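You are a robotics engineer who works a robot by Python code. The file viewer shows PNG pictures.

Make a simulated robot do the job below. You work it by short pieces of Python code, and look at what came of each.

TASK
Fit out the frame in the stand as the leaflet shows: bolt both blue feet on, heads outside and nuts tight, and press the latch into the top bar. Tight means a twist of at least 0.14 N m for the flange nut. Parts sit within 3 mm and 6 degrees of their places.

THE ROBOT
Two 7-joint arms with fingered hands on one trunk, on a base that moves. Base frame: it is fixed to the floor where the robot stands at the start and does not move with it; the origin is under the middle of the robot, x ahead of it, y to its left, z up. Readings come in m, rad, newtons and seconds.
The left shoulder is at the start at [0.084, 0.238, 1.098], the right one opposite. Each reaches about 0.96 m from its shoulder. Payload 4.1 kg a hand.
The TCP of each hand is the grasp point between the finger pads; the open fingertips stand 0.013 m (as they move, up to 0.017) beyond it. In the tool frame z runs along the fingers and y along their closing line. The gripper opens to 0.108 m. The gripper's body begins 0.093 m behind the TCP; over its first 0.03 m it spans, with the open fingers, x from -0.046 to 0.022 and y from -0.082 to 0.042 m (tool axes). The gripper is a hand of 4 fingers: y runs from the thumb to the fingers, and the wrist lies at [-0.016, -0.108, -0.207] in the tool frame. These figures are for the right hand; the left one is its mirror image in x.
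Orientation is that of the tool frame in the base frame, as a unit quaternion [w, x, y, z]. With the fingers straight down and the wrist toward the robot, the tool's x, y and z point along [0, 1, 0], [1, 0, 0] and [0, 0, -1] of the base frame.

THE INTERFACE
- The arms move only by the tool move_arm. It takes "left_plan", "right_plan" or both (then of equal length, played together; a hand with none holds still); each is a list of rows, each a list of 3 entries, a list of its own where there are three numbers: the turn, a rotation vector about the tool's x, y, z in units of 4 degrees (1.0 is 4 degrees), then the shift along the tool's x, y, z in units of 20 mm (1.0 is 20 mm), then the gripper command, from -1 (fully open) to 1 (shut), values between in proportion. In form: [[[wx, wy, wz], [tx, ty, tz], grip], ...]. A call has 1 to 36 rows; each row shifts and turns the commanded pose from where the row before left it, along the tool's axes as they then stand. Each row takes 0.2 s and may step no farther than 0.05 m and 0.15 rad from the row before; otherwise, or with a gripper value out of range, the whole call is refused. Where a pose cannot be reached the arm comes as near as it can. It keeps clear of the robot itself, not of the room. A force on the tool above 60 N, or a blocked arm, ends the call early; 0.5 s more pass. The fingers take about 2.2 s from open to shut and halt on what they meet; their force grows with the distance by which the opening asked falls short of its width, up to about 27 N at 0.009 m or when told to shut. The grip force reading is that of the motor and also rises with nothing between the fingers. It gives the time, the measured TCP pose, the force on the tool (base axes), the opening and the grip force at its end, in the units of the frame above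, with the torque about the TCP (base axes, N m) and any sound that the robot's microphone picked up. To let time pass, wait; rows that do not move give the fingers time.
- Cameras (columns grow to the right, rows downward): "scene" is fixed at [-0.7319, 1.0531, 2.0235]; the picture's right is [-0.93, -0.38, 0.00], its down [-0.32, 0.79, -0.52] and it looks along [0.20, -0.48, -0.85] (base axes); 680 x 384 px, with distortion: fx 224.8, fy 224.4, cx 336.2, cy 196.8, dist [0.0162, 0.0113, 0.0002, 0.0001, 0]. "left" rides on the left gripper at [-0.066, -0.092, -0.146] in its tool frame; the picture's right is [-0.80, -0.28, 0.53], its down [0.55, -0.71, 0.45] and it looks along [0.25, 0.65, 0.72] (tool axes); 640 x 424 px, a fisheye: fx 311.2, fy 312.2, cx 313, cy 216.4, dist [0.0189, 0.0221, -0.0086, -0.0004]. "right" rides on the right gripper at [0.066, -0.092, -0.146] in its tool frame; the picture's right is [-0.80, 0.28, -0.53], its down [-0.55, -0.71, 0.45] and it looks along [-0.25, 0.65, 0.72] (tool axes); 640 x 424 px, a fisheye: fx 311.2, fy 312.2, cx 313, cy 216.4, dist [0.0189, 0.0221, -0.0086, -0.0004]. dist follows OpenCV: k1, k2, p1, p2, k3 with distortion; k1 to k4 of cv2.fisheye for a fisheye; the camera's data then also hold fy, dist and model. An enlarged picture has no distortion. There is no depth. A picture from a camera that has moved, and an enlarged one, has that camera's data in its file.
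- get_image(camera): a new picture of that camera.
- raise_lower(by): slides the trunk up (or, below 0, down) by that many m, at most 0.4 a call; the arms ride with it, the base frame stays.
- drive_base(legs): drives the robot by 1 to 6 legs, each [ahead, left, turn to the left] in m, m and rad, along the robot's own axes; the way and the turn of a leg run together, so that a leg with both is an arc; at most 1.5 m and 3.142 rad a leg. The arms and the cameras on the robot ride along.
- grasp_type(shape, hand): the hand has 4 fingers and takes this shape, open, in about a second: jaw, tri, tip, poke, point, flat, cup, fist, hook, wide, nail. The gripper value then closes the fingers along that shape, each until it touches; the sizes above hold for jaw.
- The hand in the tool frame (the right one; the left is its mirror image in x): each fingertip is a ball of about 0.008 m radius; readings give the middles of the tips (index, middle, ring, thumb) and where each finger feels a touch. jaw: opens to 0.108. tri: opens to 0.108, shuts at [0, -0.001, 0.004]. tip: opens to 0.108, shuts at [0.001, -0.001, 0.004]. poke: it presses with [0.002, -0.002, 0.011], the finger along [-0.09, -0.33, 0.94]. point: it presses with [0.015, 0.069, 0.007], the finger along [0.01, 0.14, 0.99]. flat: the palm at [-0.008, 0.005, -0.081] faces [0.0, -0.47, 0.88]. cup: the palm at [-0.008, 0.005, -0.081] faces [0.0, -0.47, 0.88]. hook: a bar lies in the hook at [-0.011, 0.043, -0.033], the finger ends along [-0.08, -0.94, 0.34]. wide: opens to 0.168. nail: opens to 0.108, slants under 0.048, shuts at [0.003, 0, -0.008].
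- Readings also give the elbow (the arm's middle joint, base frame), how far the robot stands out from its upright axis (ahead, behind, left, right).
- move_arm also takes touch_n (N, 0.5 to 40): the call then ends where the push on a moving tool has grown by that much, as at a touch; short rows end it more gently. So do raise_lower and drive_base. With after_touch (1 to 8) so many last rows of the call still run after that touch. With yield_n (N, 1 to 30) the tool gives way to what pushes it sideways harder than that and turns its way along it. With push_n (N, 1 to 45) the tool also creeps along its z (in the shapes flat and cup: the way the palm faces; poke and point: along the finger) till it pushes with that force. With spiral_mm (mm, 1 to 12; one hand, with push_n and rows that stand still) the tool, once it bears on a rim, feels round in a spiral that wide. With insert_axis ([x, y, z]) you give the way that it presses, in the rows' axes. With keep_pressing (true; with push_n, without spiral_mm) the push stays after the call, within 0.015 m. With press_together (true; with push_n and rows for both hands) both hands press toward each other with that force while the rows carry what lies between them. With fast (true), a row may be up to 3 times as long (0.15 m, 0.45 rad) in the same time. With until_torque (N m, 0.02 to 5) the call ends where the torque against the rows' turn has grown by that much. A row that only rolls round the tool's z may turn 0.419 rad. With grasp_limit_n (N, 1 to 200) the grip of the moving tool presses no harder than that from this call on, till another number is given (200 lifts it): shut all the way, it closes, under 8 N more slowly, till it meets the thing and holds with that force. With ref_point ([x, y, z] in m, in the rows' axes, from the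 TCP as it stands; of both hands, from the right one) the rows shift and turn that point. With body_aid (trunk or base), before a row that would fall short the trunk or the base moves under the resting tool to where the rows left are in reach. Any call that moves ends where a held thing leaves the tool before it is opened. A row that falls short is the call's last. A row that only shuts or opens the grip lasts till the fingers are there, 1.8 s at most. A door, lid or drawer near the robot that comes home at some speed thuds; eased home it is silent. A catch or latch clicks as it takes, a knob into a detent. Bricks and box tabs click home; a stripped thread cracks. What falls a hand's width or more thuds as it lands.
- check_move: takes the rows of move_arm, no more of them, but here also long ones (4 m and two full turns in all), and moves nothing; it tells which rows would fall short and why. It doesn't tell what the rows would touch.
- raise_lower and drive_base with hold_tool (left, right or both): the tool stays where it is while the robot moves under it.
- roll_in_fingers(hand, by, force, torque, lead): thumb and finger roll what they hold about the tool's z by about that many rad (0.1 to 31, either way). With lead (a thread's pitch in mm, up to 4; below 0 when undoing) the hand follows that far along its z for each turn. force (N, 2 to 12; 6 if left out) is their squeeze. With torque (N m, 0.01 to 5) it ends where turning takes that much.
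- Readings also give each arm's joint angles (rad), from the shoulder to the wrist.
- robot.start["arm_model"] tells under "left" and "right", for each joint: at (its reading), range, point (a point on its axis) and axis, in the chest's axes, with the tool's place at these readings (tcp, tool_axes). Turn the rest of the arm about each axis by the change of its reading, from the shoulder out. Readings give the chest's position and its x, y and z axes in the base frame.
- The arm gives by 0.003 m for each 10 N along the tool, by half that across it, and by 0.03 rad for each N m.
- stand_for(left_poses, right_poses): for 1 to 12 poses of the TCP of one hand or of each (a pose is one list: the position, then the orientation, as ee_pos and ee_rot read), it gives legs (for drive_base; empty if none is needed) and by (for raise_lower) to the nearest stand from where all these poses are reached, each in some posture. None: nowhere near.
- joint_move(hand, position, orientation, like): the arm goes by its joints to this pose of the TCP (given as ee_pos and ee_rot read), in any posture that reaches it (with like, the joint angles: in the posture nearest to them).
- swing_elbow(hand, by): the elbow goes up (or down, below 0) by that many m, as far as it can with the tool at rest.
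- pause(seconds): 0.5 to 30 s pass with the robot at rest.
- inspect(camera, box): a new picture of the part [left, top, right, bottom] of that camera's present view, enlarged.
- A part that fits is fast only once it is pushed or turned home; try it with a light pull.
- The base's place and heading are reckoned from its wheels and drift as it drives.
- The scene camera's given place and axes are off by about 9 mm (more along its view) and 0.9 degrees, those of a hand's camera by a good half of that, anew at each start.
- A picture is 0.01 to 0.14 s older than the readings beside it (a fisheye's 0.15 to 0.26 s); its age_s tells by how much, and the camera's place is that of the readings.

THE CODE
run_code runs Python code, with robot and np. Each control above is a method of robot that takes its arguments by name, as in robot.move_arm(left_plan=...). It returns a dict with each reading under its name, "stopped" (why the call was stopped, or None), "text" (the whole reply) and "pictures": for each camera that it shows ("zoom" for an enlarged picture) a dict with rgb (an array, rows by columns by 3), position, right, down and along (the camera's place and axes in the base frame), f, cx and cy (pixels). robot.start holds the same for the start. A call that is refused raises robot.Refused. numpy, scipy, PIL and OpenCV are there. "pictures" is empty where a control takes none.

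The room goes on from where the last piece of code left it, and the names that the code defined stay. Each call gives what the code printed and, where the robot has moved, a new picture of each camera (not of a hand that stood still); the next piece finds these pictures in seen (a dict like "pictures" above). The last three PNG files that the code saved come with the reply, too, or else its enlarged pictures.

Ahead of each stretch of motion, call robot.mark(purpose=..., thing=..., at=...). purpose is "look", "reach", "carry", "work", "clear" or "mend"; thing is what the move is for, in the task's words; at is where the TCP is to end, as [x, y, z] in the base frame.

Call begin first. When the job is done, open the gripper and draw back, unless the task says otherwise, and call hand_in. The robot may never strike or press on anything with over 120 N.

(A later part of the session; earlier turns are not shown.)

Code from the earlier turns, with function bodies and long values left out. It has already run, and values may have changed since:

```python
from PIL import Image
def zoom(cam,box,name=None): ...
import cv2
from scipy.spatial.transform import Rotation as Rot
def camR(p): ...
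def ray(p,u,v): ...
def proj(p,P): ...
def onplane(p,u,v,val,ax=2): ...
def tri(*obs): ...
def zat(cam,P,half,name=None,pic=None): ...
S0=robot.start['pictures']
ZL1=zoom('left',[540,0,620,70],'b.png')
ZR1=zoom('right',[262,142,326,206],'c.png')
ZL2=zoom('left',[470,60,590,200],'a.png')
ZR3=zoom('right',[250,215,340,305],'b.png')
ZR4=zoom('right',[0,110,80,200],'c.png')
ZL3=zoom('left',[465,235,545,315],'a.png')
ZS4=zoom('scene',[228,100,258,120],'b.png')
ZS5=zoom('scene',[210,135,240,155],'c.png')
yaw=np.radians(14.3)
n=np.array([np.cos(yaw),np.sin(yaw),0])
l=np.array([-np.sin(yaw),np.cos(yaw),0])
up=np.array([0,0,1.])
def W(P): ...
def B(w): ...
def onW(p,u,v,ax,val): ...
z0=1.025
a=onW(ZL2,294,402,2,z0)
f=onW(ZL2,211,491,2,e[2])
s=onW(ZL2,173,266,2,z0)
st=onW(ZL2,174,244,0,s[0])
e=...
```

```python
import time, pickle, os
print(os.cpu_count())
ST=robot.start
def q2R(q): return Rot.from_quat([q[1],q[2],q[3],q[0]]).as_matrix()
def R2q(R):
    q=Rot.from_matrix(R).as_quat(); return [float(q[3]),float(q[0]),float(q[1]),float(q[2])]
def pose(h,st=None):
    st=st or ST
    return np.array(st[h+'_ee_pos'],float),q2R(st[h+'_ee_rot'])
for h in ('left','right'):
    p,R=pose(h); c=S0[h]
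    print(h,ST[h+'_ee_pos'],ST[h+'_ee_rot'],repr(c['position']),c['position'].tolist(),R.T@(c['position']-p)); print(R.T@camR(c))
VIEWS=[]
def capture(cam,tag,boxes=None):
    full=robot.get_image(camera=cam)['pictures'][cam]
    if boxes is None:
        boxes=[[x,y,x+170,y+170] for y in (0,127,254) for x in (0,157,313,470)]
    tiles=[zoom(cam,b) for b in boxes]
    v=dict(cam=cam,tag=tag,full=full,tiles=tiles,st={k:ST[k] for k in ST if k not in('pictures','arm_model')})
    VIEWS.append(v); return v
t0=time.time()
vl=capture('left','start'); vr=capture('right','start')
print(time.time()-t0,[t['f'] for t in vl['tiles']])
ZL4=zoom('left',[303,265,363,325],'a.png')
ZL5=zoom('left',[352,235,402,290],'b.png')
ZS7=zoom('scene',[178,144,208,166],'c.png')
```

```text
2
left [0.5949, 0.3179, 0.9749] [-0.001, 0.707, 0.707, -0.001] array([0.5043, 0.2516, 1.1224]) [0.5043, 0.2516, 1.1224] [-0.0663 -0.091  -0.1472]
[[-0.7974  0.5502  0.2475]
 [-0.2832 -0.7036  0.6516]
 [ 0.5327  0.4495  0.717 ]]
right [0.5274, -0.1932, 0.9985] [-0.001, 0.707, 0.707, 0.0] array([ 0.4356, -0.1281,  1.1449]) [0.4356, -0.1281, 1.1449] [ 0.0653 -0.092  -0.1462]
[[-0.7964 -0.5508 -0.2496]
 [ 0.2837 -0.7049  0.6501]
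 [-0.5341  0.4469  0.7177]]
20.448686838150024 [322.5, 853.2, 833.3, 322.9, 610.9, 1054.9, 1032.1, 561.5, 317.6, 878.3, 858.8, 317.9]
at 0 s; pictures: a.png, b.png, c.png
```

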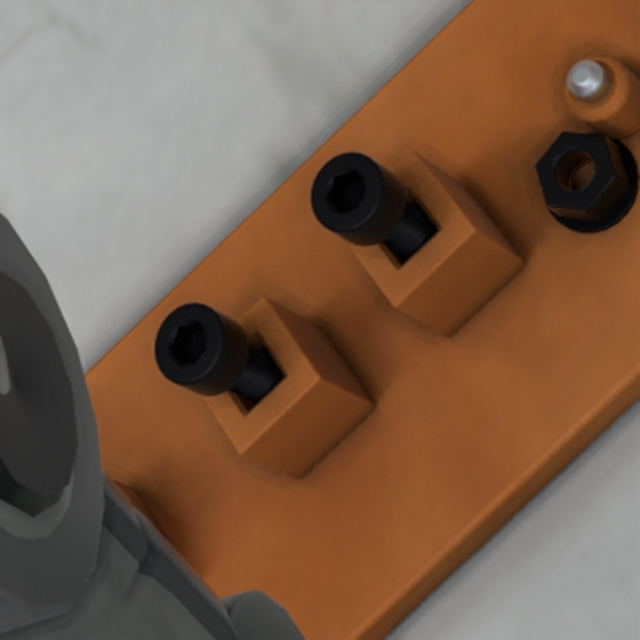

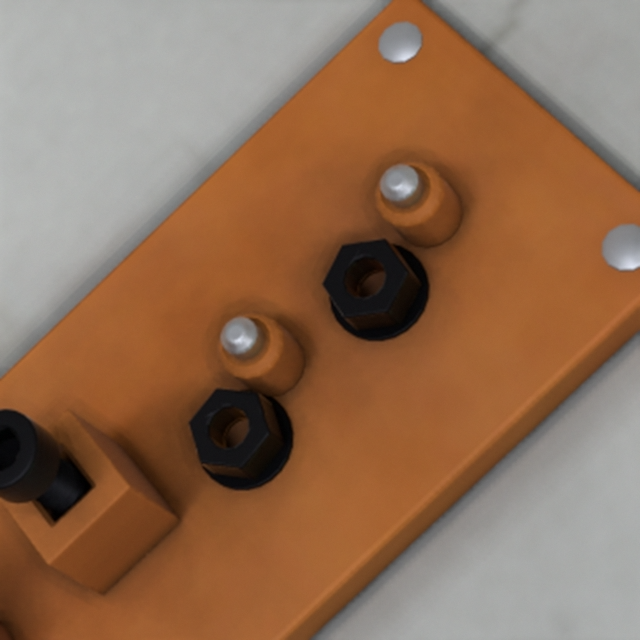

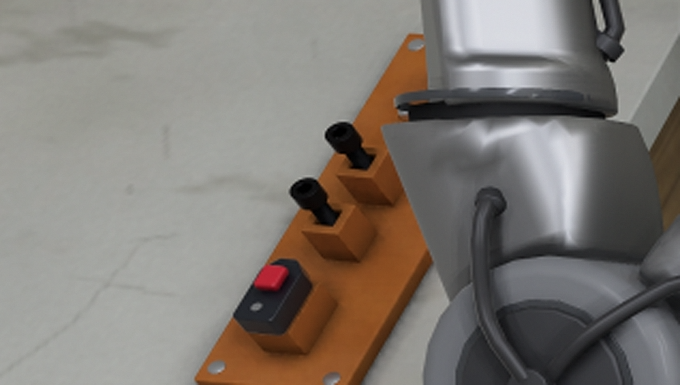

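```python
from scipy.optimize import least_squares
AM=robot.start['arm_model']
def rv(v): return Rot.from_rotvec(v).as_matrix()
def logR(R): return Rot.from_matrix(R).as_rotvec()
def rod(a,t):
    K=np.array([[0,-a[2],a[1]],[a[2],0,-a[0]],[-a[1],a[0],0]]); return np.eye(3)+np.sin(t)*K+(1-np.cos(t))*K@K
_M={h:dict(at=np.array(AM[h]['at']),pt=np.array(AM[h]['point']),ax=np.array(AM[h]['axis'])/np.linalg.norm(AM[h]['axis'],axis=1)[:,None],tcp=np.array(AM[h]['tcp']),R=np.array(AM[h]['tool_axes']).T,rng=np.array(AM[h]['range'])) for h in AM}
def fk(h,q):
    m=_M[h]; R=np.eye(3); t=np.zeros(3); pts=[];axs=[]
    for i in range(7):
        pts.append(R@m['pt'][i]+t); axs.append(R@m['ax'][i])
        Ri=rod(m['ax'][i],q[i]-m['at'][i]); ti=m['pt'][i]-Ri@m['pt'][i]
        t=R@ti+t; R=R@Ri
    return R@m['tcp']+t,R@m['R'],np.array(pts),np.array(axs)
def chest(st=None):
    st=st or ST
    return np.array(st['chest position']),np.array(st['chest axes']).T
def ik(h,p,R,ch,q0,it=80,wpost=0.0,qref=None):
    cp,cR=ch; p=cR.T@(p-cp); R=cR.T@R; q=np.array(q0,float); rng=_M[h]['rng']
    for k in range(it):
        pp,RR,pts,axs=fk(h,q)
        e=np.r_[p-pp,0.3*logR(R@RR.T)]
        J=np.vstack([np.cross(axs,pp-pts).T,0.3*axs.T])
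        Ji=J.T@np.linalg.inv(J@J.T+1e-4*np.eye(6))
        dq=Ji@e
        if wpost:
            mid=rng.mean(1) if qref is None else qref
            dq+=(np.eye(7)-Ji@J)@(wpost*(mid-q)/((rng[:,1]-rng[:,0])/2)**2)
        s=np.abs(dq).max()
        if s>0.3: dq*=0.3/s
        q=np.clip(q+dq,rng[:,0]+0.03,rng[:,1]-0.03)
        if s<1e-4: break
    pp,RR,pts,axs=fk(h,q)
    return q,np.linalg.norm(p-pp)+0.3*np.linalg.norm(logR(R@RR.T)),pts@cR.T+cp
for h in ('left','right'):
    cp,cR=chest(); p,R,pts,axs=fk(h,ST[h+'_joint angles']); print(cR@p+cp,ST[h+'_ee_pos'],cR@pts[3]+cp,ST[h+'_elbow'])
def frameR(z,y):
    z=np.array(z,float);z/=np.linalg.norm(z); y=np.array(y,float); y-=z*(y@z); y/=np.linalg.norm(y)
    return np.stack([np.cross(y,z),y,z],1)
def gval(gap): return float(np.clip(1-2*gap/0.108,-1,1))
def path(way,N=None,vs=0.04,ws=0.13,ease=True):
    """way: list of (p,R); returns N poses along a rounded path"""
    P=np.array([w[0] for w in way],float); Rs=[w[1] for w in way]
    d=[max(np.linalg.norm(P[i+1]-P[i])/vs,np.linalg.norm(logR(Rs[i].T@Rs[i+1]))/ws,1e-6) for i in range(len(P)-1)]
    S=np.r_[0,np.cumsum(d)]
    if N is None: N=int(np.ceil(S[-1]+(1 if ease and S[-1]>1.5 else 0)))
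    N=max(N,1)
    w=np.ones(N)
    if ease and N>2: w[0]=w[-1]=0.5
    s=np.cumsum(w)/w.sum()*S[-1]
    out=[]
    for x in s:
        i=min(np.searchsorted(S,x,'left')-1,len(d)-1); i=max(i,0); f=min(1,(x-S[i])/d[i])
        out.append((P[i]+f*(P[i+1]-P[i]),Rs[i]@rv(f*logR(Rs[i].T@Rs[i+1]))))
    return out
def torows(p0,R0,poses,g):
    rows=[]; gs=g if hasattr(g,'__len__') else [g]*len(poses)
    for (p,R),gg in zip(poses,gs):
        rows.append([(logR(R0.T@R)/np.radians(4)).tolist(),(R0.T@(p-p0)/0.02).tolist(),float(gg)]); p0,R0=p,R
    return rows
LOG=[]
def upd(r,show=('left','right')):
    global ST
    ST={**ST,**r}; LOG.append({k:r[k] for k in r if k!='pictures'})
    print('t',r.get('t'),'stopped:',r.get('stopped'))
    for h in show:
        print(h,'W',W(ST[h+'_ee_pos']),'F(W)',W(ST[h+'_force']),'T(W)',W(ST[h+'_torque']),'gap',ST[h+'_finger_gap'],'gf',ST[h+'_grip_force'],'elbowW',W(ST[h+'_elbow']),'q',ST[h+'_joint angles'])
    known=('t:','left_','right_','trunk travel','robot x','stands out','chest ')
    for ln in r['text'].split('\n'):
        if not ln.startswith(known) or 'touch' in ln: print('  >',ln)
    return r
# scene camera: rough correction from points triangulated by the hand cameras
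pts3=np.array([[0.5892,0.1564,0.712],[0.699,-0.2612,0.7057],[0.7889,-0.1916,0.7765]])
obs=[(ZS5,359,179),(ZS4,359,198),(ZS4,110,128)]
def fixcam(p,x):
    q=dict(p); R=camR(p)@rv(x[:3]); q['right'],q['down'],q['along']=R.T; q['position']=p['position']+camR(p)@x[3:6]; return q
def res(x): return np.r_[np.concatenate([(proj(fixcam(p,x),P)[0]-[u,v])/p['f']*2/0.003 for P,(p,u,v) in zip(pts3,obs)]),x[:3]/0.01,x[3:]/0.007]
XS=least_squares(res,np.zeros(6)).x; print(XS,res(XS))
for a,b in (((189,343),(305,189)),((346,190),(340,133))):
    X,e=tri((ZL4,*a),(fixcam(ZS7,XS),*b)); print(W(X),e,W(onplane(ZL4,*a,0.80)))
```

```text
[0.5918 0.317  0.9797] [0.5949, 0.3179, 0.9749] [0.3073 0.516  0.9553] [0.306, 0.5148, 0.9525]
[ 0.5249 -0.1932  1.0014] [0.5274, -0.1932, 0.9985] [ 0.3456 -0.5225  1.1223] [0.3479, -0.5214, 1.1207]
[ 0.0118 -0.0009  0.0097  0.     -0.0026 -0.0019] [-0.3356  0.0334  0.5795  0.0418 -0.1943 -0.2366  1.1822 -0.0927  0.966   0.0025 -0.3751 -0.2763]
[0.7543 0.2188 0.7977] [0.0021161101759086033, 0.0021161101759085464] [0.7552 0.2189 0.8   ]
[0.7545 0.1834 0.7973] [0.002070639156025097, 0.0020706391560252496] [0.7552 0.1836 0.8   ]
at 0 s; pictures: none, as the robot has not moved
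```

```python
def tipsheet(cam,name,idx=(0,1,2,3),half=22,X=None):
    p,R=pose(cam); full=robot.get_image(camera=cam)['pictures'][cam]; ims=[];zs=[]
    for i in idx:
        P=p+R@np.array(ST[cam+'_fingertips'][i]); z=zat(cam,P,half,pic=full); zs.append(z)
        zz=z if X is None else fixcam(z,X)
        im=cv2.convertScaleAbs(z['rgb'],alpha=1.6).copy(); c=proj(zz,P)[0]
        d=(P-zz['position']); d/=np.linalg.norm(d); a=np.cross(d,up); a/=np.linalg.norm(a); b=np.cross(d,a)
        pts=proj(zz,[P+0.008*(np.cos(t)*a+np.sin(t)*b) for t in np.linspace(0,6.283,40)])
        cv2.polylines(im,[pts.round().astype(np.int32)],True,(0,255,0),1); ims.append(im)
    Image.fromarray(np.hstack(ims)).save(name); return zs
TZ_L0=tipsheet('left','a.png',(0,3)); TZ_R0=tipsheet('right','b.png',(0,3))
Rdn=frameR(-up,n)
tgt=B([0.752,0.219,0.875])
robot.mark(purpose='reach',thing='bolt for the left foot',at=tgt.tolist())
upd(robot.grasp_type(shape='tip',hand='left'),('left',))
p0,R0=pose('left')
ps=path([(p0,R0),(B([0.715,0.205,0.945]),R0@rv(0.7*logR(R0.T@Rdn))),(tgt,Rdn)],vs=0.03)
r=upd(robot.move_arm(left_plan=torows(p0,R0,ps,np.linspace(-0.8,gval(0.04),len(ps)))))
print(ST['left_fingertips'],np.degrees(logR(Rdn.T@pose('left')[1])))
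```

```text
t 0.9 stopped: None
left W [0.655  0.1609 0.975 ] F(W) [ 0.4104 -0.4142 -0.2   ] T(W) [ 0.0025  0.0097 -0.01  ] gap 0.1041 gf 0.1 elbowW [0.4252 0.4251 0.956 ] q [0.695, 0.941, -0.213, 2.248, 0.913, -1.868, 0.852]
t 3.5 stopped: None
left W [0.7482 0.219  0.8782] F(W) [-0.0475  0.2185  0.3   ] T(W) [ 0.0072 -0.0122 -0.01  ] gap 0.0385 gf 0.1 elbowW [0.4023 0.4427 0.944 ] q [0.616, 0.983, -0.394, 1.936, 0.693, -1.559, 0.908]
right W [ 0.4635 -0.3176  0.9987] F(W) [ 0.2698  0.6536 -0.2   ] T(W) [-0.0291  0.0074 -0.03  ] gap 0.1075 gf 0.1 elbowW [ 0.2083 -0.5912  1.1207] q [1.208, 1.166, -0.674, 2.154, -1.941, 1.684, -2.011]
  > left joints allow a turn about the tool's z of: [3.665, -2.094]
[[-0.0001, 0.027, 0.004], [0.0099, -0.004, -0.0512], [0.0272, -0.0073, -0.0594], [0.0019, -0.0284, 0.003]] [-0.2311 -0.1107 -0.0807]
at 4 s; pictures: scene, left, a.png, b.png
```

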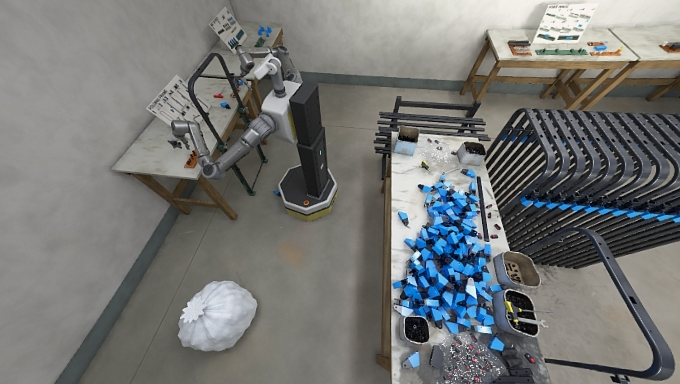

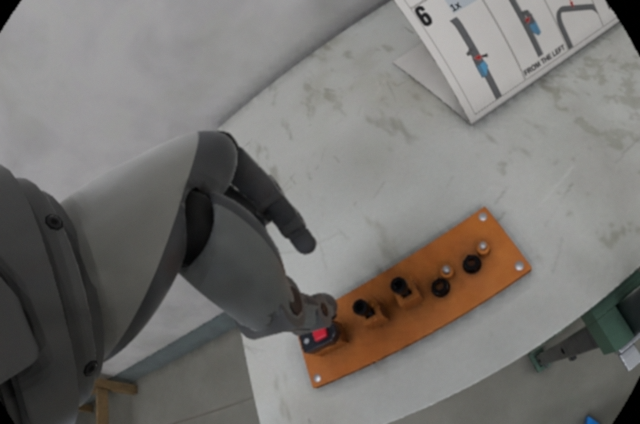

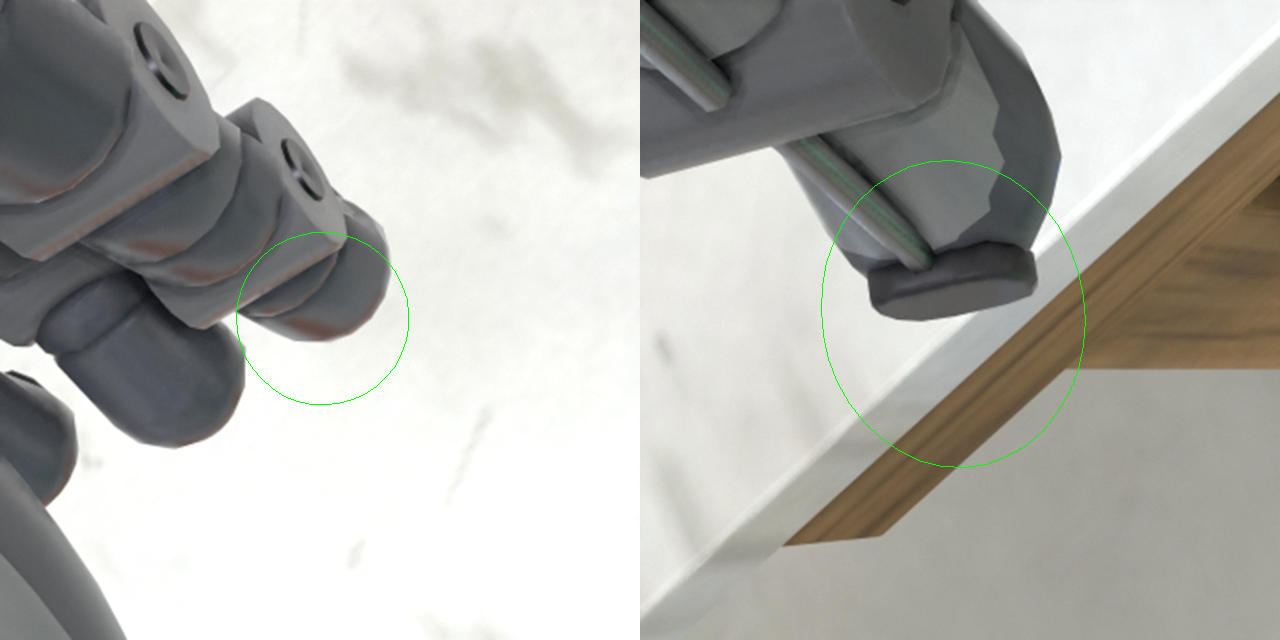

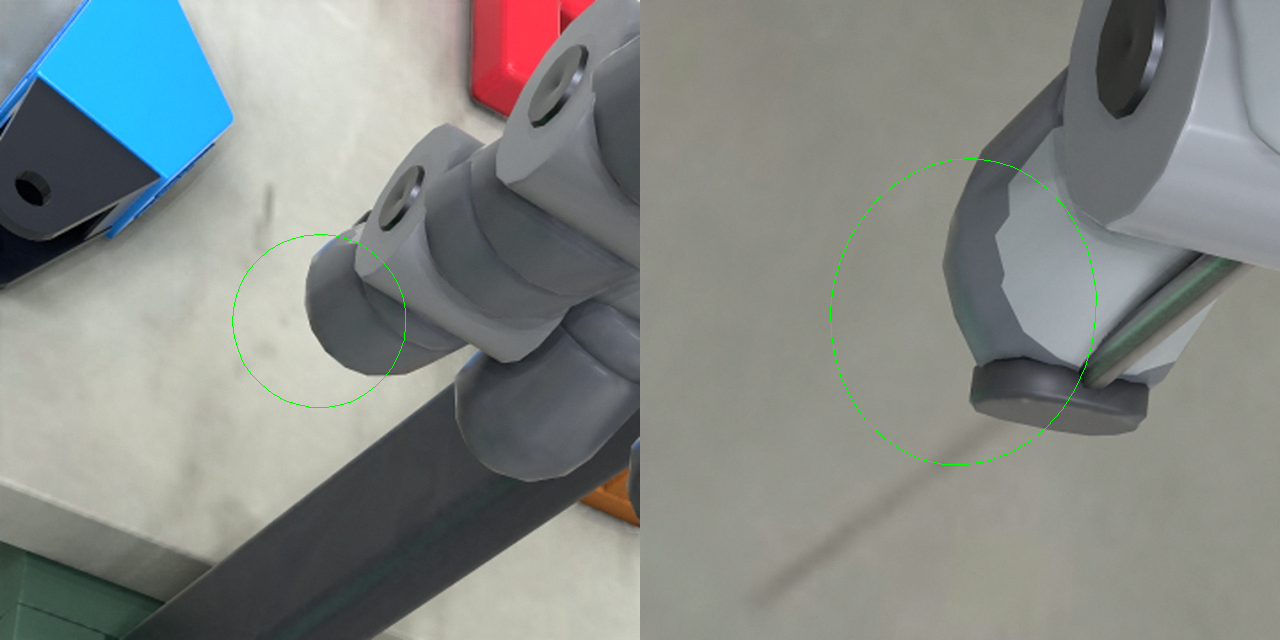

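```python
print(r['text'])
def cmpfk():
    for h in ('left','right'):
        cp,cR=chest(); p,R,pts,axs=fk(h,ST[h+'_joint angles']); pm,Rm=pose(h)
        c=robot.get_image(camera=h)['pictures'][h]
        print(h,'fk-meas',W(cR@p+cp-pm)*1000,'rot',np.degrees(logR(Rm.T@cR@R)),'cam in tool',Rm.T@(c['position']-pm))
cmpfk()
vl1=capture('left','hover bolt')
ZL6=zoom('left',[340,262,420,342],'a.png')
ZL7=zoom('left',[420,230,500,310],'b.png')
TZ_L1=tipsheet('left','c.png',(0,3))
```

```text
t: 3.5
left_ee_pos: [0.6709, 0.397, 0.8782]
left_ee_rot: [0.002, 0.613, 0.79, 0.001]
left_force: [-0.1, 0.2, 0.3]
left_torque: [0.01, -0.01, -0.01]
left_finger_gap: 0.0385
left_grip_force: 0.1
left_shape: tip
left_fingertips: [[-0.0001, 0.027, 0.004], [0.0099, -0.004, -0.0512], [0.0272, -0.0073, -0.0594], [0.0019, -0.0284, 0.003]]
left_joint angles: [0.616, 0.983, -0.394, 1.936, 0.693, -1.559, 0.908]
left_elbow: [0.2805, 0.5284, 0.944]
right_ee_pos: [0.5276, -0.1933, 0.9987]
right_ee_rot: [-0.001, 0.707, 0.707, 0.0]
right_force: [0.1, 0.7, -0.2]
right_torque: [-0.03, 0.0, -0.03]
right_finger_gap: 0.1075
right_grip_force: 0.1
right_shape: jaw
right_fingertips: [[0.0096, 0.0609, 0.0035], [-0.0101, 0.0616, 0.0032], [-0.0275, 0.0622, 0.0008], [-0.0068, -0.0611, 0.0019]]
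right_joint angles: [1.208, 1.166, -0.674, 2.154, -1.941, 1.684, -2.011]
right_elbow: [0.3479, -0.5214, 1.1207]
left joints allow a turn about the tool's z of: [3.665, -2.094]
trunk travel left (down, up): [-0.6, 0.34]
robot x, y, heading: [0.0006, 0.0022, -0.001]
stands out: [0.727, 0.289, 0.614, 0.598]
chest position: [0.0049, 0.0003, 1.0938]
chest axes: [[1.0, 0.0, -0.0039], [0.0, 1.0, -0.0004], [0.0039, 0.0004, 1.0]]
left fk-meas [-1.6331 -0.3788  3.5546] rot [-0.2845 -0.0039  0.056 ] cam in tool [-0.0666 -0.091  -0.1464]
right fk-meas [-2.4799  0.9109  3.1917] rot [-0.2791 -0.1456 -0.0001] cam in tool [ 0.0654 -0.0919 -0.1463]
at 4 s; pictures: a.png, b.png, c.png
```

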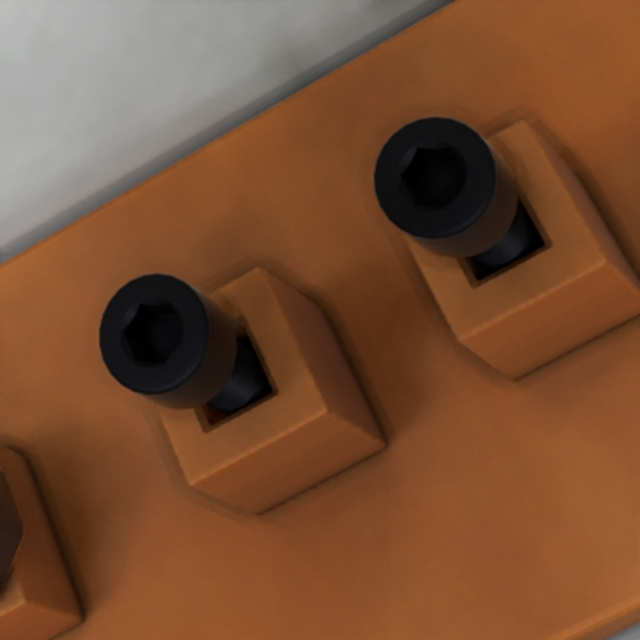

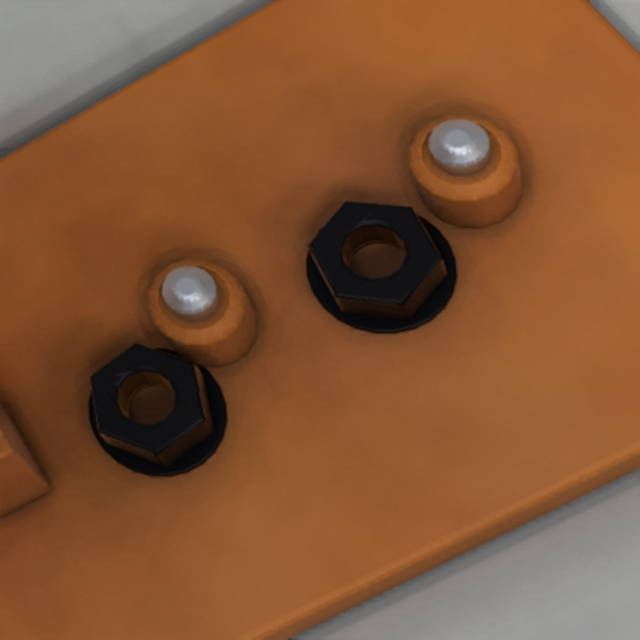

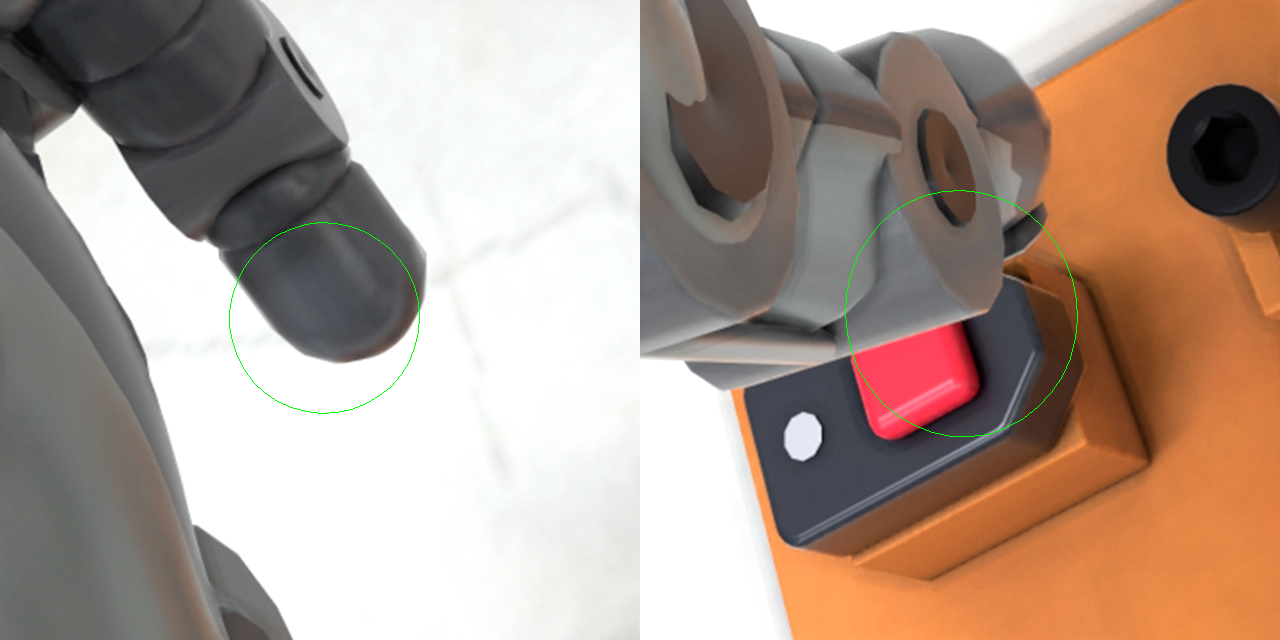

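```python
def ortho(v,O,ex,ey,nx,ny,res,X=None):
    """picture of the plane O+i*res*ex+j*res*ey from the tiles of view v"""
    ii,jj=np.meshgrid(np.arange(nx),np.arange(ny))
    P=O+res*(ii[...,None]*ex+jj[...,None]*ey); P=P.reshape(-1,3)
    out=np.zeros((ny,nx,3),np.uint8); best=np.zeros((ny,nx))
    for t in v['tiles']:
        tt=t if X is None else fixcam(t,X)
        q=(P-tt['position'])@camR(tt); zz=np.maximum(q[:,2],1e-6)
        u=(t['f']*q[:,0]/zz+t['cx']).reshape(ny,nx).astype(np.float32); w=(t['f']*q[:,1]/zz+t['cy']).reshape(ny,nx).astype(np.float32)
        H,Wd=t['rgb'].shape[:2]
        ok=(q[:,2].reshape(ny,nx)>0.02)&(u>3)&(u<Wd-4)&(w>3)&(w<H-4)&(t['f']>best)
        if ok.any():
            im=cv2.remap(t['rgb'],u,w,cv2.INTER_LINEAR); out[ok]=im[ok]; best[ok]=t['f']
    return out,best>0
TO=B([1.15,0.50,0.75]); TEX=-l; TEY=-n; TRES=0.0006; TN=(2250,850)
ims=[ortho(v,TO,TEX,TEY,*TN,TRES)[0] for v in VIEWS]
Image.fromarray(cv2.resize(np.vstack(ims),None,fx=0.5,fy=0.5,interpolation=cv2.INTER_AREA)).save('a.png')
ZS8=zoom('scene',[172,124,208,166],'b.png')
```

```text
at 4 s; pictures: a.png, b.png
```

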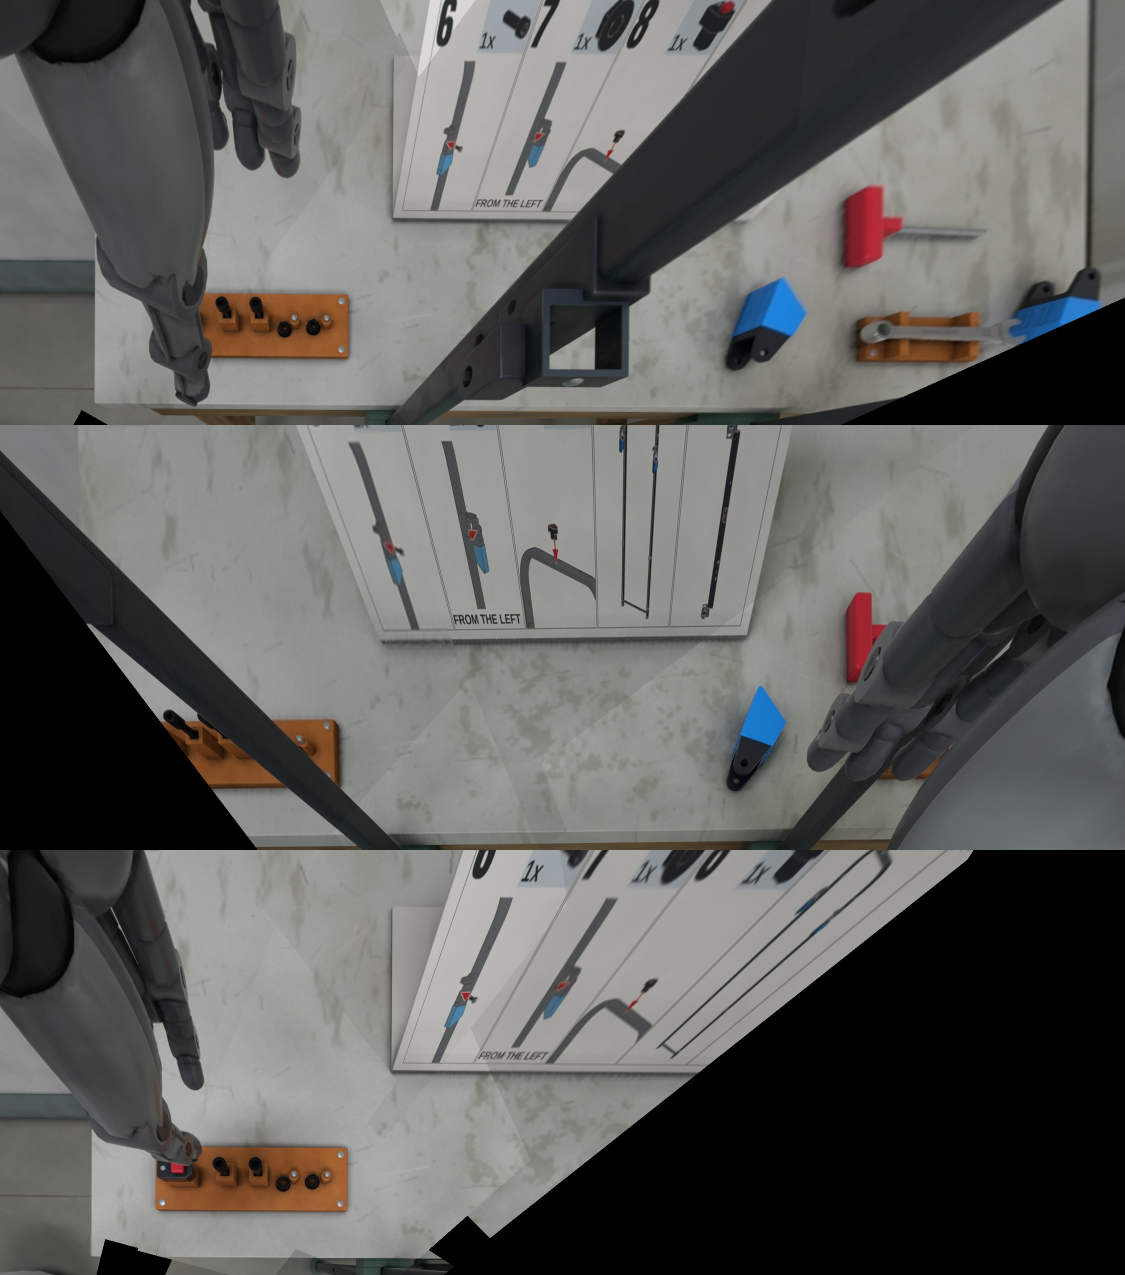

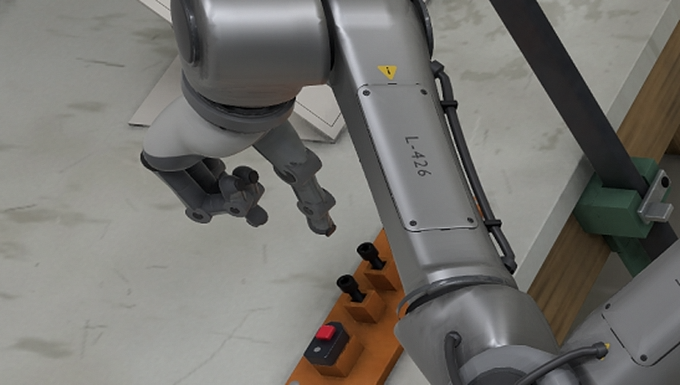

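```python
def bandp(im,s1=1.5,s2=9):
    g=np.log(cv2.cvtColor(im,cv2.COLOR_RGB2GRAY).astype(np.float32)+5); return cv2.GaussianBlur(g,(0,0),s1)-cv2.GaussianBlur(g,(0,0),s2)
def tablemask(im,ok):
    f=im.astype(int); g=f.mean(2); sat=f.max(2)-f.min(2)
    m=ok&(g>95)&(sat<32)
    ii,jj=np.meshgrid(np.arange(TN[0]),np.arange(TN[1])); nn=1.15-jj*TRES; ll=0.5-ii*TRES
    m&=(nn>0.675)&(ll<0.375)&(ll>-0.79)&~((nn>0.875)&(ll<0.05)&(ll>-0.42))
    return cv2.erode(m.astype(np.uint8),np.ones((21,21)))>0
MOUNT={'left':np.zeros(6),'right':np.zeros(6)}
STAND={0:np.zeros(3)}   # per base stand: dx,dy,dyaw from odometry to true
def corr(p,cam,stand=0,X=None,S=None,N=None):
    q=fixcam(p,MOUNT[cam] if X is None else X)
    if N is not None: q=fixcam(q,N)
    S=STAND[stand] if S is None else S
    Rz=rod(up,S[2]); q['position']=Rz@q['position']+np.array([S[0],S[1],0])
    for k in ('right','down','along'): q[k]=Rz@q[k]
    return q
def prep(v):
    v.setdefault('stand',0)
    vv=dict(tiles=[corr(t,v['cam'],v['stand']) for t in v['tiles']])
    im,ok=ortho(vv,TO,TEX,TEY,*TN,TRES); v['bp']=bandp(im); v['mask']=tablemask(im,ok); v['ocam']=corr(v['full'],v['cam'],v['stand']); v['oim']=im
def match(v1,v2,hw=28,sr=26,step=30,thr=0.7):
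    out=[]; a,b=v1['bp'],v2['bp']
    m=cv2.erode((v1['mask']&v2['mask']).astype(np.uint8),np.ones((2*hw+1,2*hw+1)))>0
    for j in range(hw+sr,a.shape[0]-hw-sr,step):
        for i in range(hw+sr,a.shape[1]-hw-sr,step):
            if not m[j,i]: continue
            t=a[j-hw:j+hw+1,i-hw:i+hw+1]
            if t.std()<0.004: continue
            c=cv2.matchTemplate(b[j-hw-sr:j+hw+sr+1,i-hw-sr:i+hw+sr+1],t,cv2.TM_CCOEFF_NORMED)
            _,mx,_,(x,y)=cv2.minMaxLoc(c)
            if mx<thr or x in(0,2*sr) or y in (0,2*sr): continue
            cx=c[y,x-1]-2*c[y,x]+c[y,x+1]; cy=c[y-1,x]-2*c[y,x]+c[y+1,x]
            if cx>-0.004 or cy>-0.004: continue
            dx=x-sr+0.5*(c[y,x-1]-c[y,x+1])/cx; dy=y-sr+0.5*(c[y-1,x]-c[y+1,x])/cy
            out.append((i,j,i+dx,j+dy))
    if not out: return None
    o=np.array(out); res=[]
    for v,(ci,cj) in ((v1,(0,1)),(v2,(2,3))):
        P=TO+TRES*(o[:,ci:ci+1]*TEX+o[:,cj:cj+1]*TEY); d=(P-v['ocam']['position'])@camR(v['ocam']); res.append(d/np.linalg.norm(d,axis=1)[:,None])
    return res
PAIRS={}
def addviews():
    for k,v in enumerate(VIEWS):
        if 'bp' not in v:
            prep(v)
            for k2 in range(k):
                m=match(VIEWS[k2],v)
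                if m is not None and len(m[0])>=5: PAIRS[(k2,k)]=m; print((k2,k),len(m[0]),end='; ')
TIPOBS=[]  # (cam, point in tool, unit ray in nominal cam frame, sigma)
NOM={}
for h,sx in (('left',-1),('right',1)):
    p,R=pose(h,robot.start); NOM[h]=(R.T@(S0[h]['position']-p),R.T@camR(S0[h]))
def tipobs(cam,z,u,v,Pt,sig=0.001):
    d=np.array([(u-z['cx'])/z['f'],(v-z['cy'])/z['f'],1]); TIPOBS.append((cam,np.array(Pt),d/np.linalg.norm(d),sig))
EXTRA=[]  # lists of (view index, unit ray in cam frame) of one free point
def ba(verbose=True,sigp=0.0004,sigr=0.0006):
    nv=len(VIEWS); stands=sorted(k for k in STAND if k)
    def unpack(x):
        X={'left':x[0:6],'right':x[6:12]}; zt=x[12]; N=x[13:13+6*nv].reshape(nv,6); S={0:np.zeros(3)}
        for i,s in enumerate(stands): S[s]=x[13+6*nv+3*i:16+6*nv+3*i]
        return X,zt,N,S
    def f(x,parts=False):
        X,zt,N,S=unpack(x)
        cams=[corr(v['full'],v['cam'],v['stand'],X[v['cam']],S[v['stand']],N[k]) for k,v in enumerate(VIEWS)]
        r=[];rp={}
        for (a,b),(da,db) in PAIRS.items():
            Q=[]
            for k,d in ((a,da),(b,db)):
                dd=d@camR(cams[k]).T; o=cams[k]['position']; Q.append(o+dd*((zt-o[2])/dd[:,2])[:,None])
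            e=(Q[0]-Q[1])[:,:2]; rp[(a,b)]=e; r.append(e.ravel()/0.0004/max(1,np.sqrt(len(e)/40)))
        ex=[]
        for ob in EXTRA:
            A=np.zeros((3,3));bb=np.zeros(3);Ms=[]
            for k,d in ob:
                dd=camR(cams[k])@d; M=np.eye(3)-np.outer(dd,dd); A+=M; bb+=M@cams[k]['position']; Ms.append((M,cams[k]['position']))
            P=np.linalg.solve(A,bb); e=np.concatenate([M@(P-o) for M,o in Ms]); ex.append(np.linalg.norm(e)); r.append(e/0.0002)
        tp=[]
        for cam,Pt,d,sig in TIPOBS:
            o=NOM[cam][0]+NOM[cam][1]@X[cam][3:]; dd=NOM[cam][1]@rv(X[cam][:3])@d; e=(Pt-o)-dd*((Pt-o)@dd); tp.append(e); r.append(e/sig)
        for h in X: r+= [X[h][:3]/0.006,X[h][3:]/0.0035]
        r+=[N[:,:3].ravel()/sigr,N[:,3:].ravel()/sigp,[(zt-0.75)/0.01]]+[S[s]/np.array([0.03,0.03,0.03]) for s in stands]
        if parts: return rp,tp,ex
        return np.concatenate(r)
    x0=np.r_[MOUNT['left'],MOUNT['right'],ZT,np.concatenate([v.get('N',np.zeros(6)) for v in VIEWS]),np.concatenate([STAND[s] for s in stands]) if stands else []]
    s=least_squares(f,x0,loss='soft_l1',f_scale=2.0,x_scale=1e-3,max_nfev=25)
    X,zt,N,S=unpack(s.x); C=np.sqrt(np.diag(np.linalg.inv(s.jac.T@s.jac)))
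    for h in X: MOUNT[h]=X[h].copy()
    for k in S: STAND[k]=S[k].copy()
    for k,v in enumerate(VIEWS): v['N']=N[k].copy()
    globals()['ZT']=zt
    if verbose:
        rp,tp,ex=f(s.x,True)
        print('\nleft',X['left']*1000,'+-',C[:6]*1000,'\nright',X['right']*1000,'+-',C[6:12]*1000,'\nzt',zt,C[12],'stands',{k:S[k] for k in stands})
        print('pairs',{k:round(float(np.median(np.linalg.norm(e,axis=1))*1000),2) for k,e in rp.items()})
        print('tips',[np.round(e*1000,1).tolist() for e in tp],'extra',np.round(np.array(ex)*1000,2)); print('N',np.round(N*1000,2))
ZT=0.75
addviews(); ba()
```

```text
(0, 1) 97; (0, 2) 104; (1, 2) 139; 
left [-5.5646  1.4558 -9.1823  3.5281  1.4366 -7.602 ] +- [2.1692 2.0511 3.0316 2.2795 2.2558 2.7467] 
right [-8.6233  0.3402  3.1737 -3.5268 -2.4762  2.6478] +- [2.2639 1.9376 2.9269 2.9962 2.708  2.9791] 
zt 0.7591651062547244 0.00328727284528668 stands {}
pairs {(0, 1): 0.27, (0, 2): 0.15, (1, 2): 0.24}
tips [] extra []
N [[-0.17 -0.21 -0.56 -0.19 -0.01 -0.15]
 [-0.07  0.    0.03 -0.04 -0.03  0.03]
 [ 0.12  0.23  0.47  0.23  0.03  0.08]]
at 4 s; pictures: none, as the robot has not moved
```

```python
tl=robot.start['left_fingertips']; tr=robot.start['right_fingertips']
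tipobs('left',TZ_L0[0],312,264,tl[0],0.0008); tipobs('left',TZ_L0[0],167,371,tl[1],0.0008)
tipobs('left',TZ_L1[0],340,277,ST['left_fingertips'][0],0.0008)
tipobs('right',TZ_R0[0],383,298,tr[0],0.0008); tipobs('right',TZ_R0[0],533,403,tr[1],0.0008)
ba()
def cv_(z,k):
    v=VIEWS[k]; return corr(z,v['cam'],v['stand'],N=v.get('N'))
def triW(*o):
    X,e=tri(*[(cv_(z,k),u,v) for z,k,u,v in o]); return W(X),np.round(np.array(e)*1000,2)
print('boltA',triW((ZL4,0,189,343),(ZL6,2,152,333)))
print('boltB',triW((ZL4,0,346,190),(ZL6,2,434,177)))
print('nutL',triW((ZL5,0,229,424),(ZL7,2,146,397)))
print('nutR',triW((ZL5,0,364,278),(ZL7,2,373,250)))
print('pegL',triW((ZL5,0,239,334),(ZL7,2,187,287)),'pegR',triW((ZL5,0,399,183),(ZL7,2,457,140)))
print('sockA top',triW((ZL4,0,321,377),(ZL6,2,327,411)),triW((ZL4,0,240,454),(ZL6,2,190,485)),triW((ZL4,0,266,297),(ZL6,2,261,267)),'bottom',triW((ZL4,0,374,406),(ZL6,2,386,446)))
print('hole',triW((ZL4,0,286,374),(ZL6,2,276,394)),triW((ZL4,0,246,414),(ZL6,2,204,433)))
print('foot1 hole',triW((ZL1,0,334,526),(ZR1,1,268,409)),triW((ZL1,0,320,556),(ZR1,1,221,462)))
print('pivots',triW((ZL3,0,458,289),(ZR4,1,333,409)),triW((ZR3,1,237,347),(ZL1,0,549,573)))
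```

```text
left [-4.1979  3.2539 -5.3096  0.32    3.8152 -9.8994] +- [1.6686 1.6782 1.7217 0.6224 0.5859 2.2286] 
right [-10.7545   1.4583   6.6664  -5.6908  -0.712   -2.0024] +- [1.76   1.5638 1.628  0.7974 0.6209 2.3062] 
zt 0.7600311515849146 0.0025444861672914054 stands {}
pairs {(0, 1): 0.26, (0, 2): 0.16, (1, 2): 0.25}
tips [[0.1, -0.6, 0.6], [0.8, -0.3, -0.1], [0.3, 1.9, -1.6], [0.3, -0.5, 0.6], [-1.0, -0.4, -0.1]] extra []
N [[-0.22  0.04 -0.57  0.2   0.25 -0.77]
 [ 0.05  0.02  0.05 -0.04 -0.28 -0.02]
 [ 0.2   0.16  0.5   0.16 -0.21  0.56]]
boltA (array([0.7414, 0.2195, 0.8072]), array([0.07, 0.07]))
boltB (array([0.7405, 0.1842, 0.809 ]), array([0.07, 0.07]))
nutL (array([0.7344, 0.1582, 0.7757]), array([0.23, 0.23]))
nutR (array([0.7374, 0.1256, 0.7747]), array([0.12, 0.12]))
pegL (array([0.7423, 0.1466, 0.7806]), array([0., 0.])) pegR (array([0.742 , 0.1106, 0.7809]), array([0.2, 0.2]))
sockA top (array([0.7321, 0.2103, 0.7875]), array([0.11, 0.11])) (array([0.7319, 0.2284, 0.7879]), array([0.01, 0.01])) (array([0.7511, 0.2107, 0.7853]), array([0.05, 0.05])) bottom (array([0.7317, 0.2103, 0.7692]), array([0.07, 0.07]))
hole (array([0.7357, 0.2143, 0.7895]), array([0.13, 0.13])) (array([0.736 , 0.2239, 0.7887]), array([0.27, 0.27]))
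foot1 hole (array([ 0.705 , -0.3739,  0.7849]), array([0.65, 0.65])) (array([ 0.7055, -0.3743,  0.7624]), array([0.73, 0.73]))
pivots (array([0.6008, 0.0057, 0.72  ]), array([0.48, 0.48])) (array([ 0.6012, -0.4152,  0.7192]), array([0.03, 0.03]))
at 4 s; pictures: none, as the robot has not moved
```

```python
ZS9=zoom('scene',[181,143,197,159]); print(ZS9['f'])
im=cv2.resize(cv2.convertScaleAbs(ZS9['rgb'],alpha=1.5),None,fx=2,fy=2,interpolation=cv2.INTER_CUBIC)
zz=fixcam(ZS9,XS); p,R=pose('left')
for t in ST['left_fingertips']:
    c=proj(zz,p+R@np.array(t))[0]; d=np.linalg.norm(p-zz['position']); print(c*2); cv2.circle(im,tuple(int(x) for x in c*2),int(2*0.0075*zz['f']/d*1.2),(0,255,0),1)
for w in ([0.7414,0.2195,0.8072],[0.7405,0.1842,0.809]):
    c=proj(zz,B(w))[0]; print(c*2); cv2.circle(im,tuple(int(x) for x in c*2),3,(255,0,0),1)
Image.fromarray(im).save('a.png')
```

```text
3555.0
[443.8812 254.5115]
[408.0728 118.4277]
[360.4328 150.1153]
[672.7452 281.193 ]
[751.2195 478.5331]
[821.2179 360.7595]
at 4 s; pictures: a.png
```

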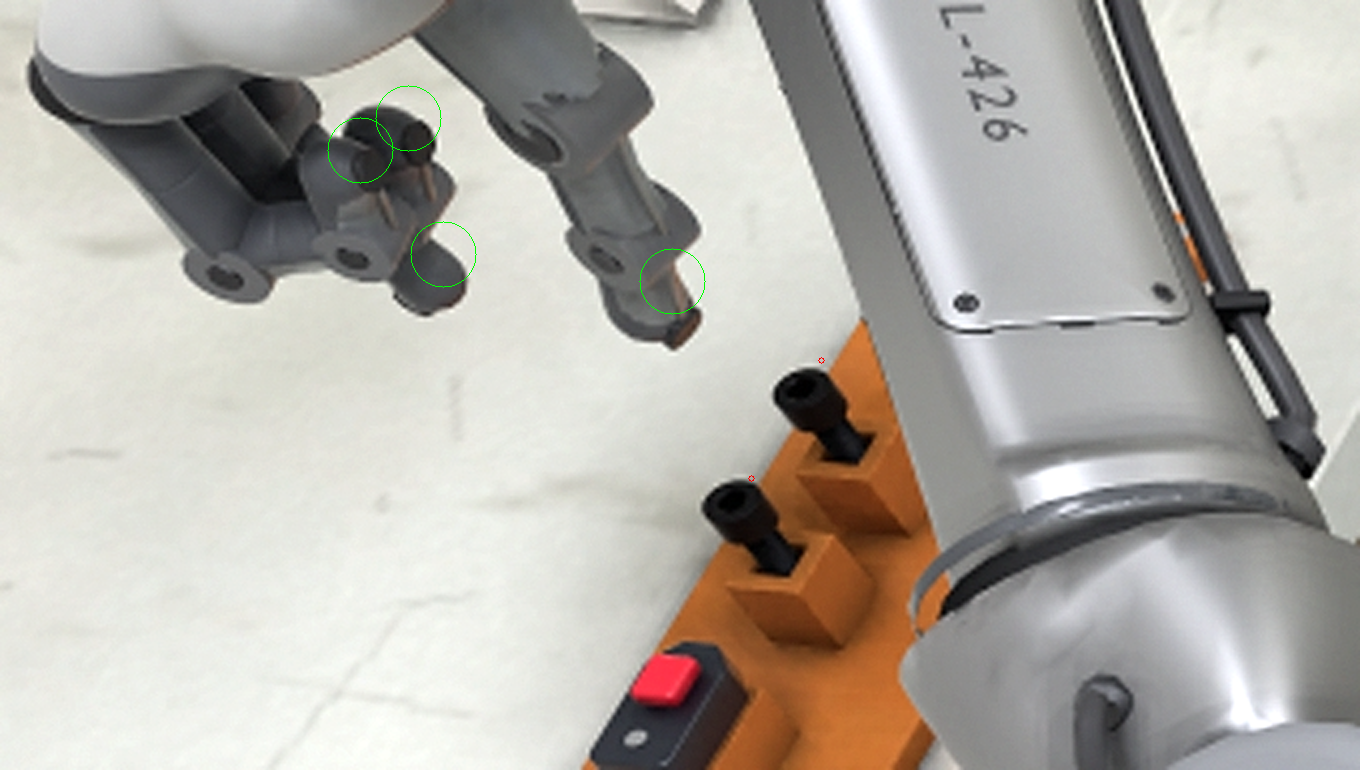

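```python
tgt=B([0.742,0.2195,0.8072])
robot.mark(purpose='reach',thing='bolt for the left foot',at=tgt.tolist())
p0,R0=pose('left')
ps=path([(p0,R0),(B([0.742,0.2195,0.84]),Rdn),(tgt,Rdn)],vs=0.02)
r=upd(robot.move_arm(left_plan=torows(p0,R0,ps,np.linspace(gval(0.038),gval(0.026),len(ps)))),('left',))
print(ST['left_fingertips'],np.degrees(logR(Rdn.T@pose('left')[1]))); cmpfk()
vl2=capture('left','at bolt')
ZL8=zoom('left',[280,240,370,330]); Image.fromarray(cv2.convertScaleAbs(ZL8['rgb'],alpha=1.6)).save('a.png')
ZS10=zoom('scene',[184,149,200,161]); Image.fromarray(cv2.resize(cv2.convertScaleAbs(ZS10['rgb'],alpha=1.5),None,fx=1.5,fy=1.5,interpolation=cv2.INTER_CUBIC)).save('b.png')
```

```text
t 5.0 stopped: None
left W [0.7448 0.2195 0.8065] F(W) [-0.7486  0.7068 -0.2   ] T(W) [-0.0268 -0.0241  0.01  ] gap 0.0262 gf 0.1 elbowW [0.3828 0.4485 0.9145] q [0.517, 0.951, -0.454, 1.906, 0.595, -1.436, 0.929]
  > left joints allow a turn about the tool's z of: [3.665, -0.873]
[[0.0006, 0.0192, 0.0042], [0.0097, -0.0045, -0.0514], [0.0275, -0.008, -0.0607], [0.0015, -0.0195, 0.0027]] [ 0.      0.     -0.0807]
left fk-meas [-3.7349  0.8104  2.7205] rot [-0.2953 -0.0728  0.0548] cam in tool [-0.0662 -0.093  -0.1466]
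right fk-meas [-3.0416  1.9649  2.9179] rot [-0.2567 -0.0932 -0.01  ] cam in tool [ 0.0653 -0.0919 -0.1462]
at 5 s; pictures: scene, left, a.png, b.png
```

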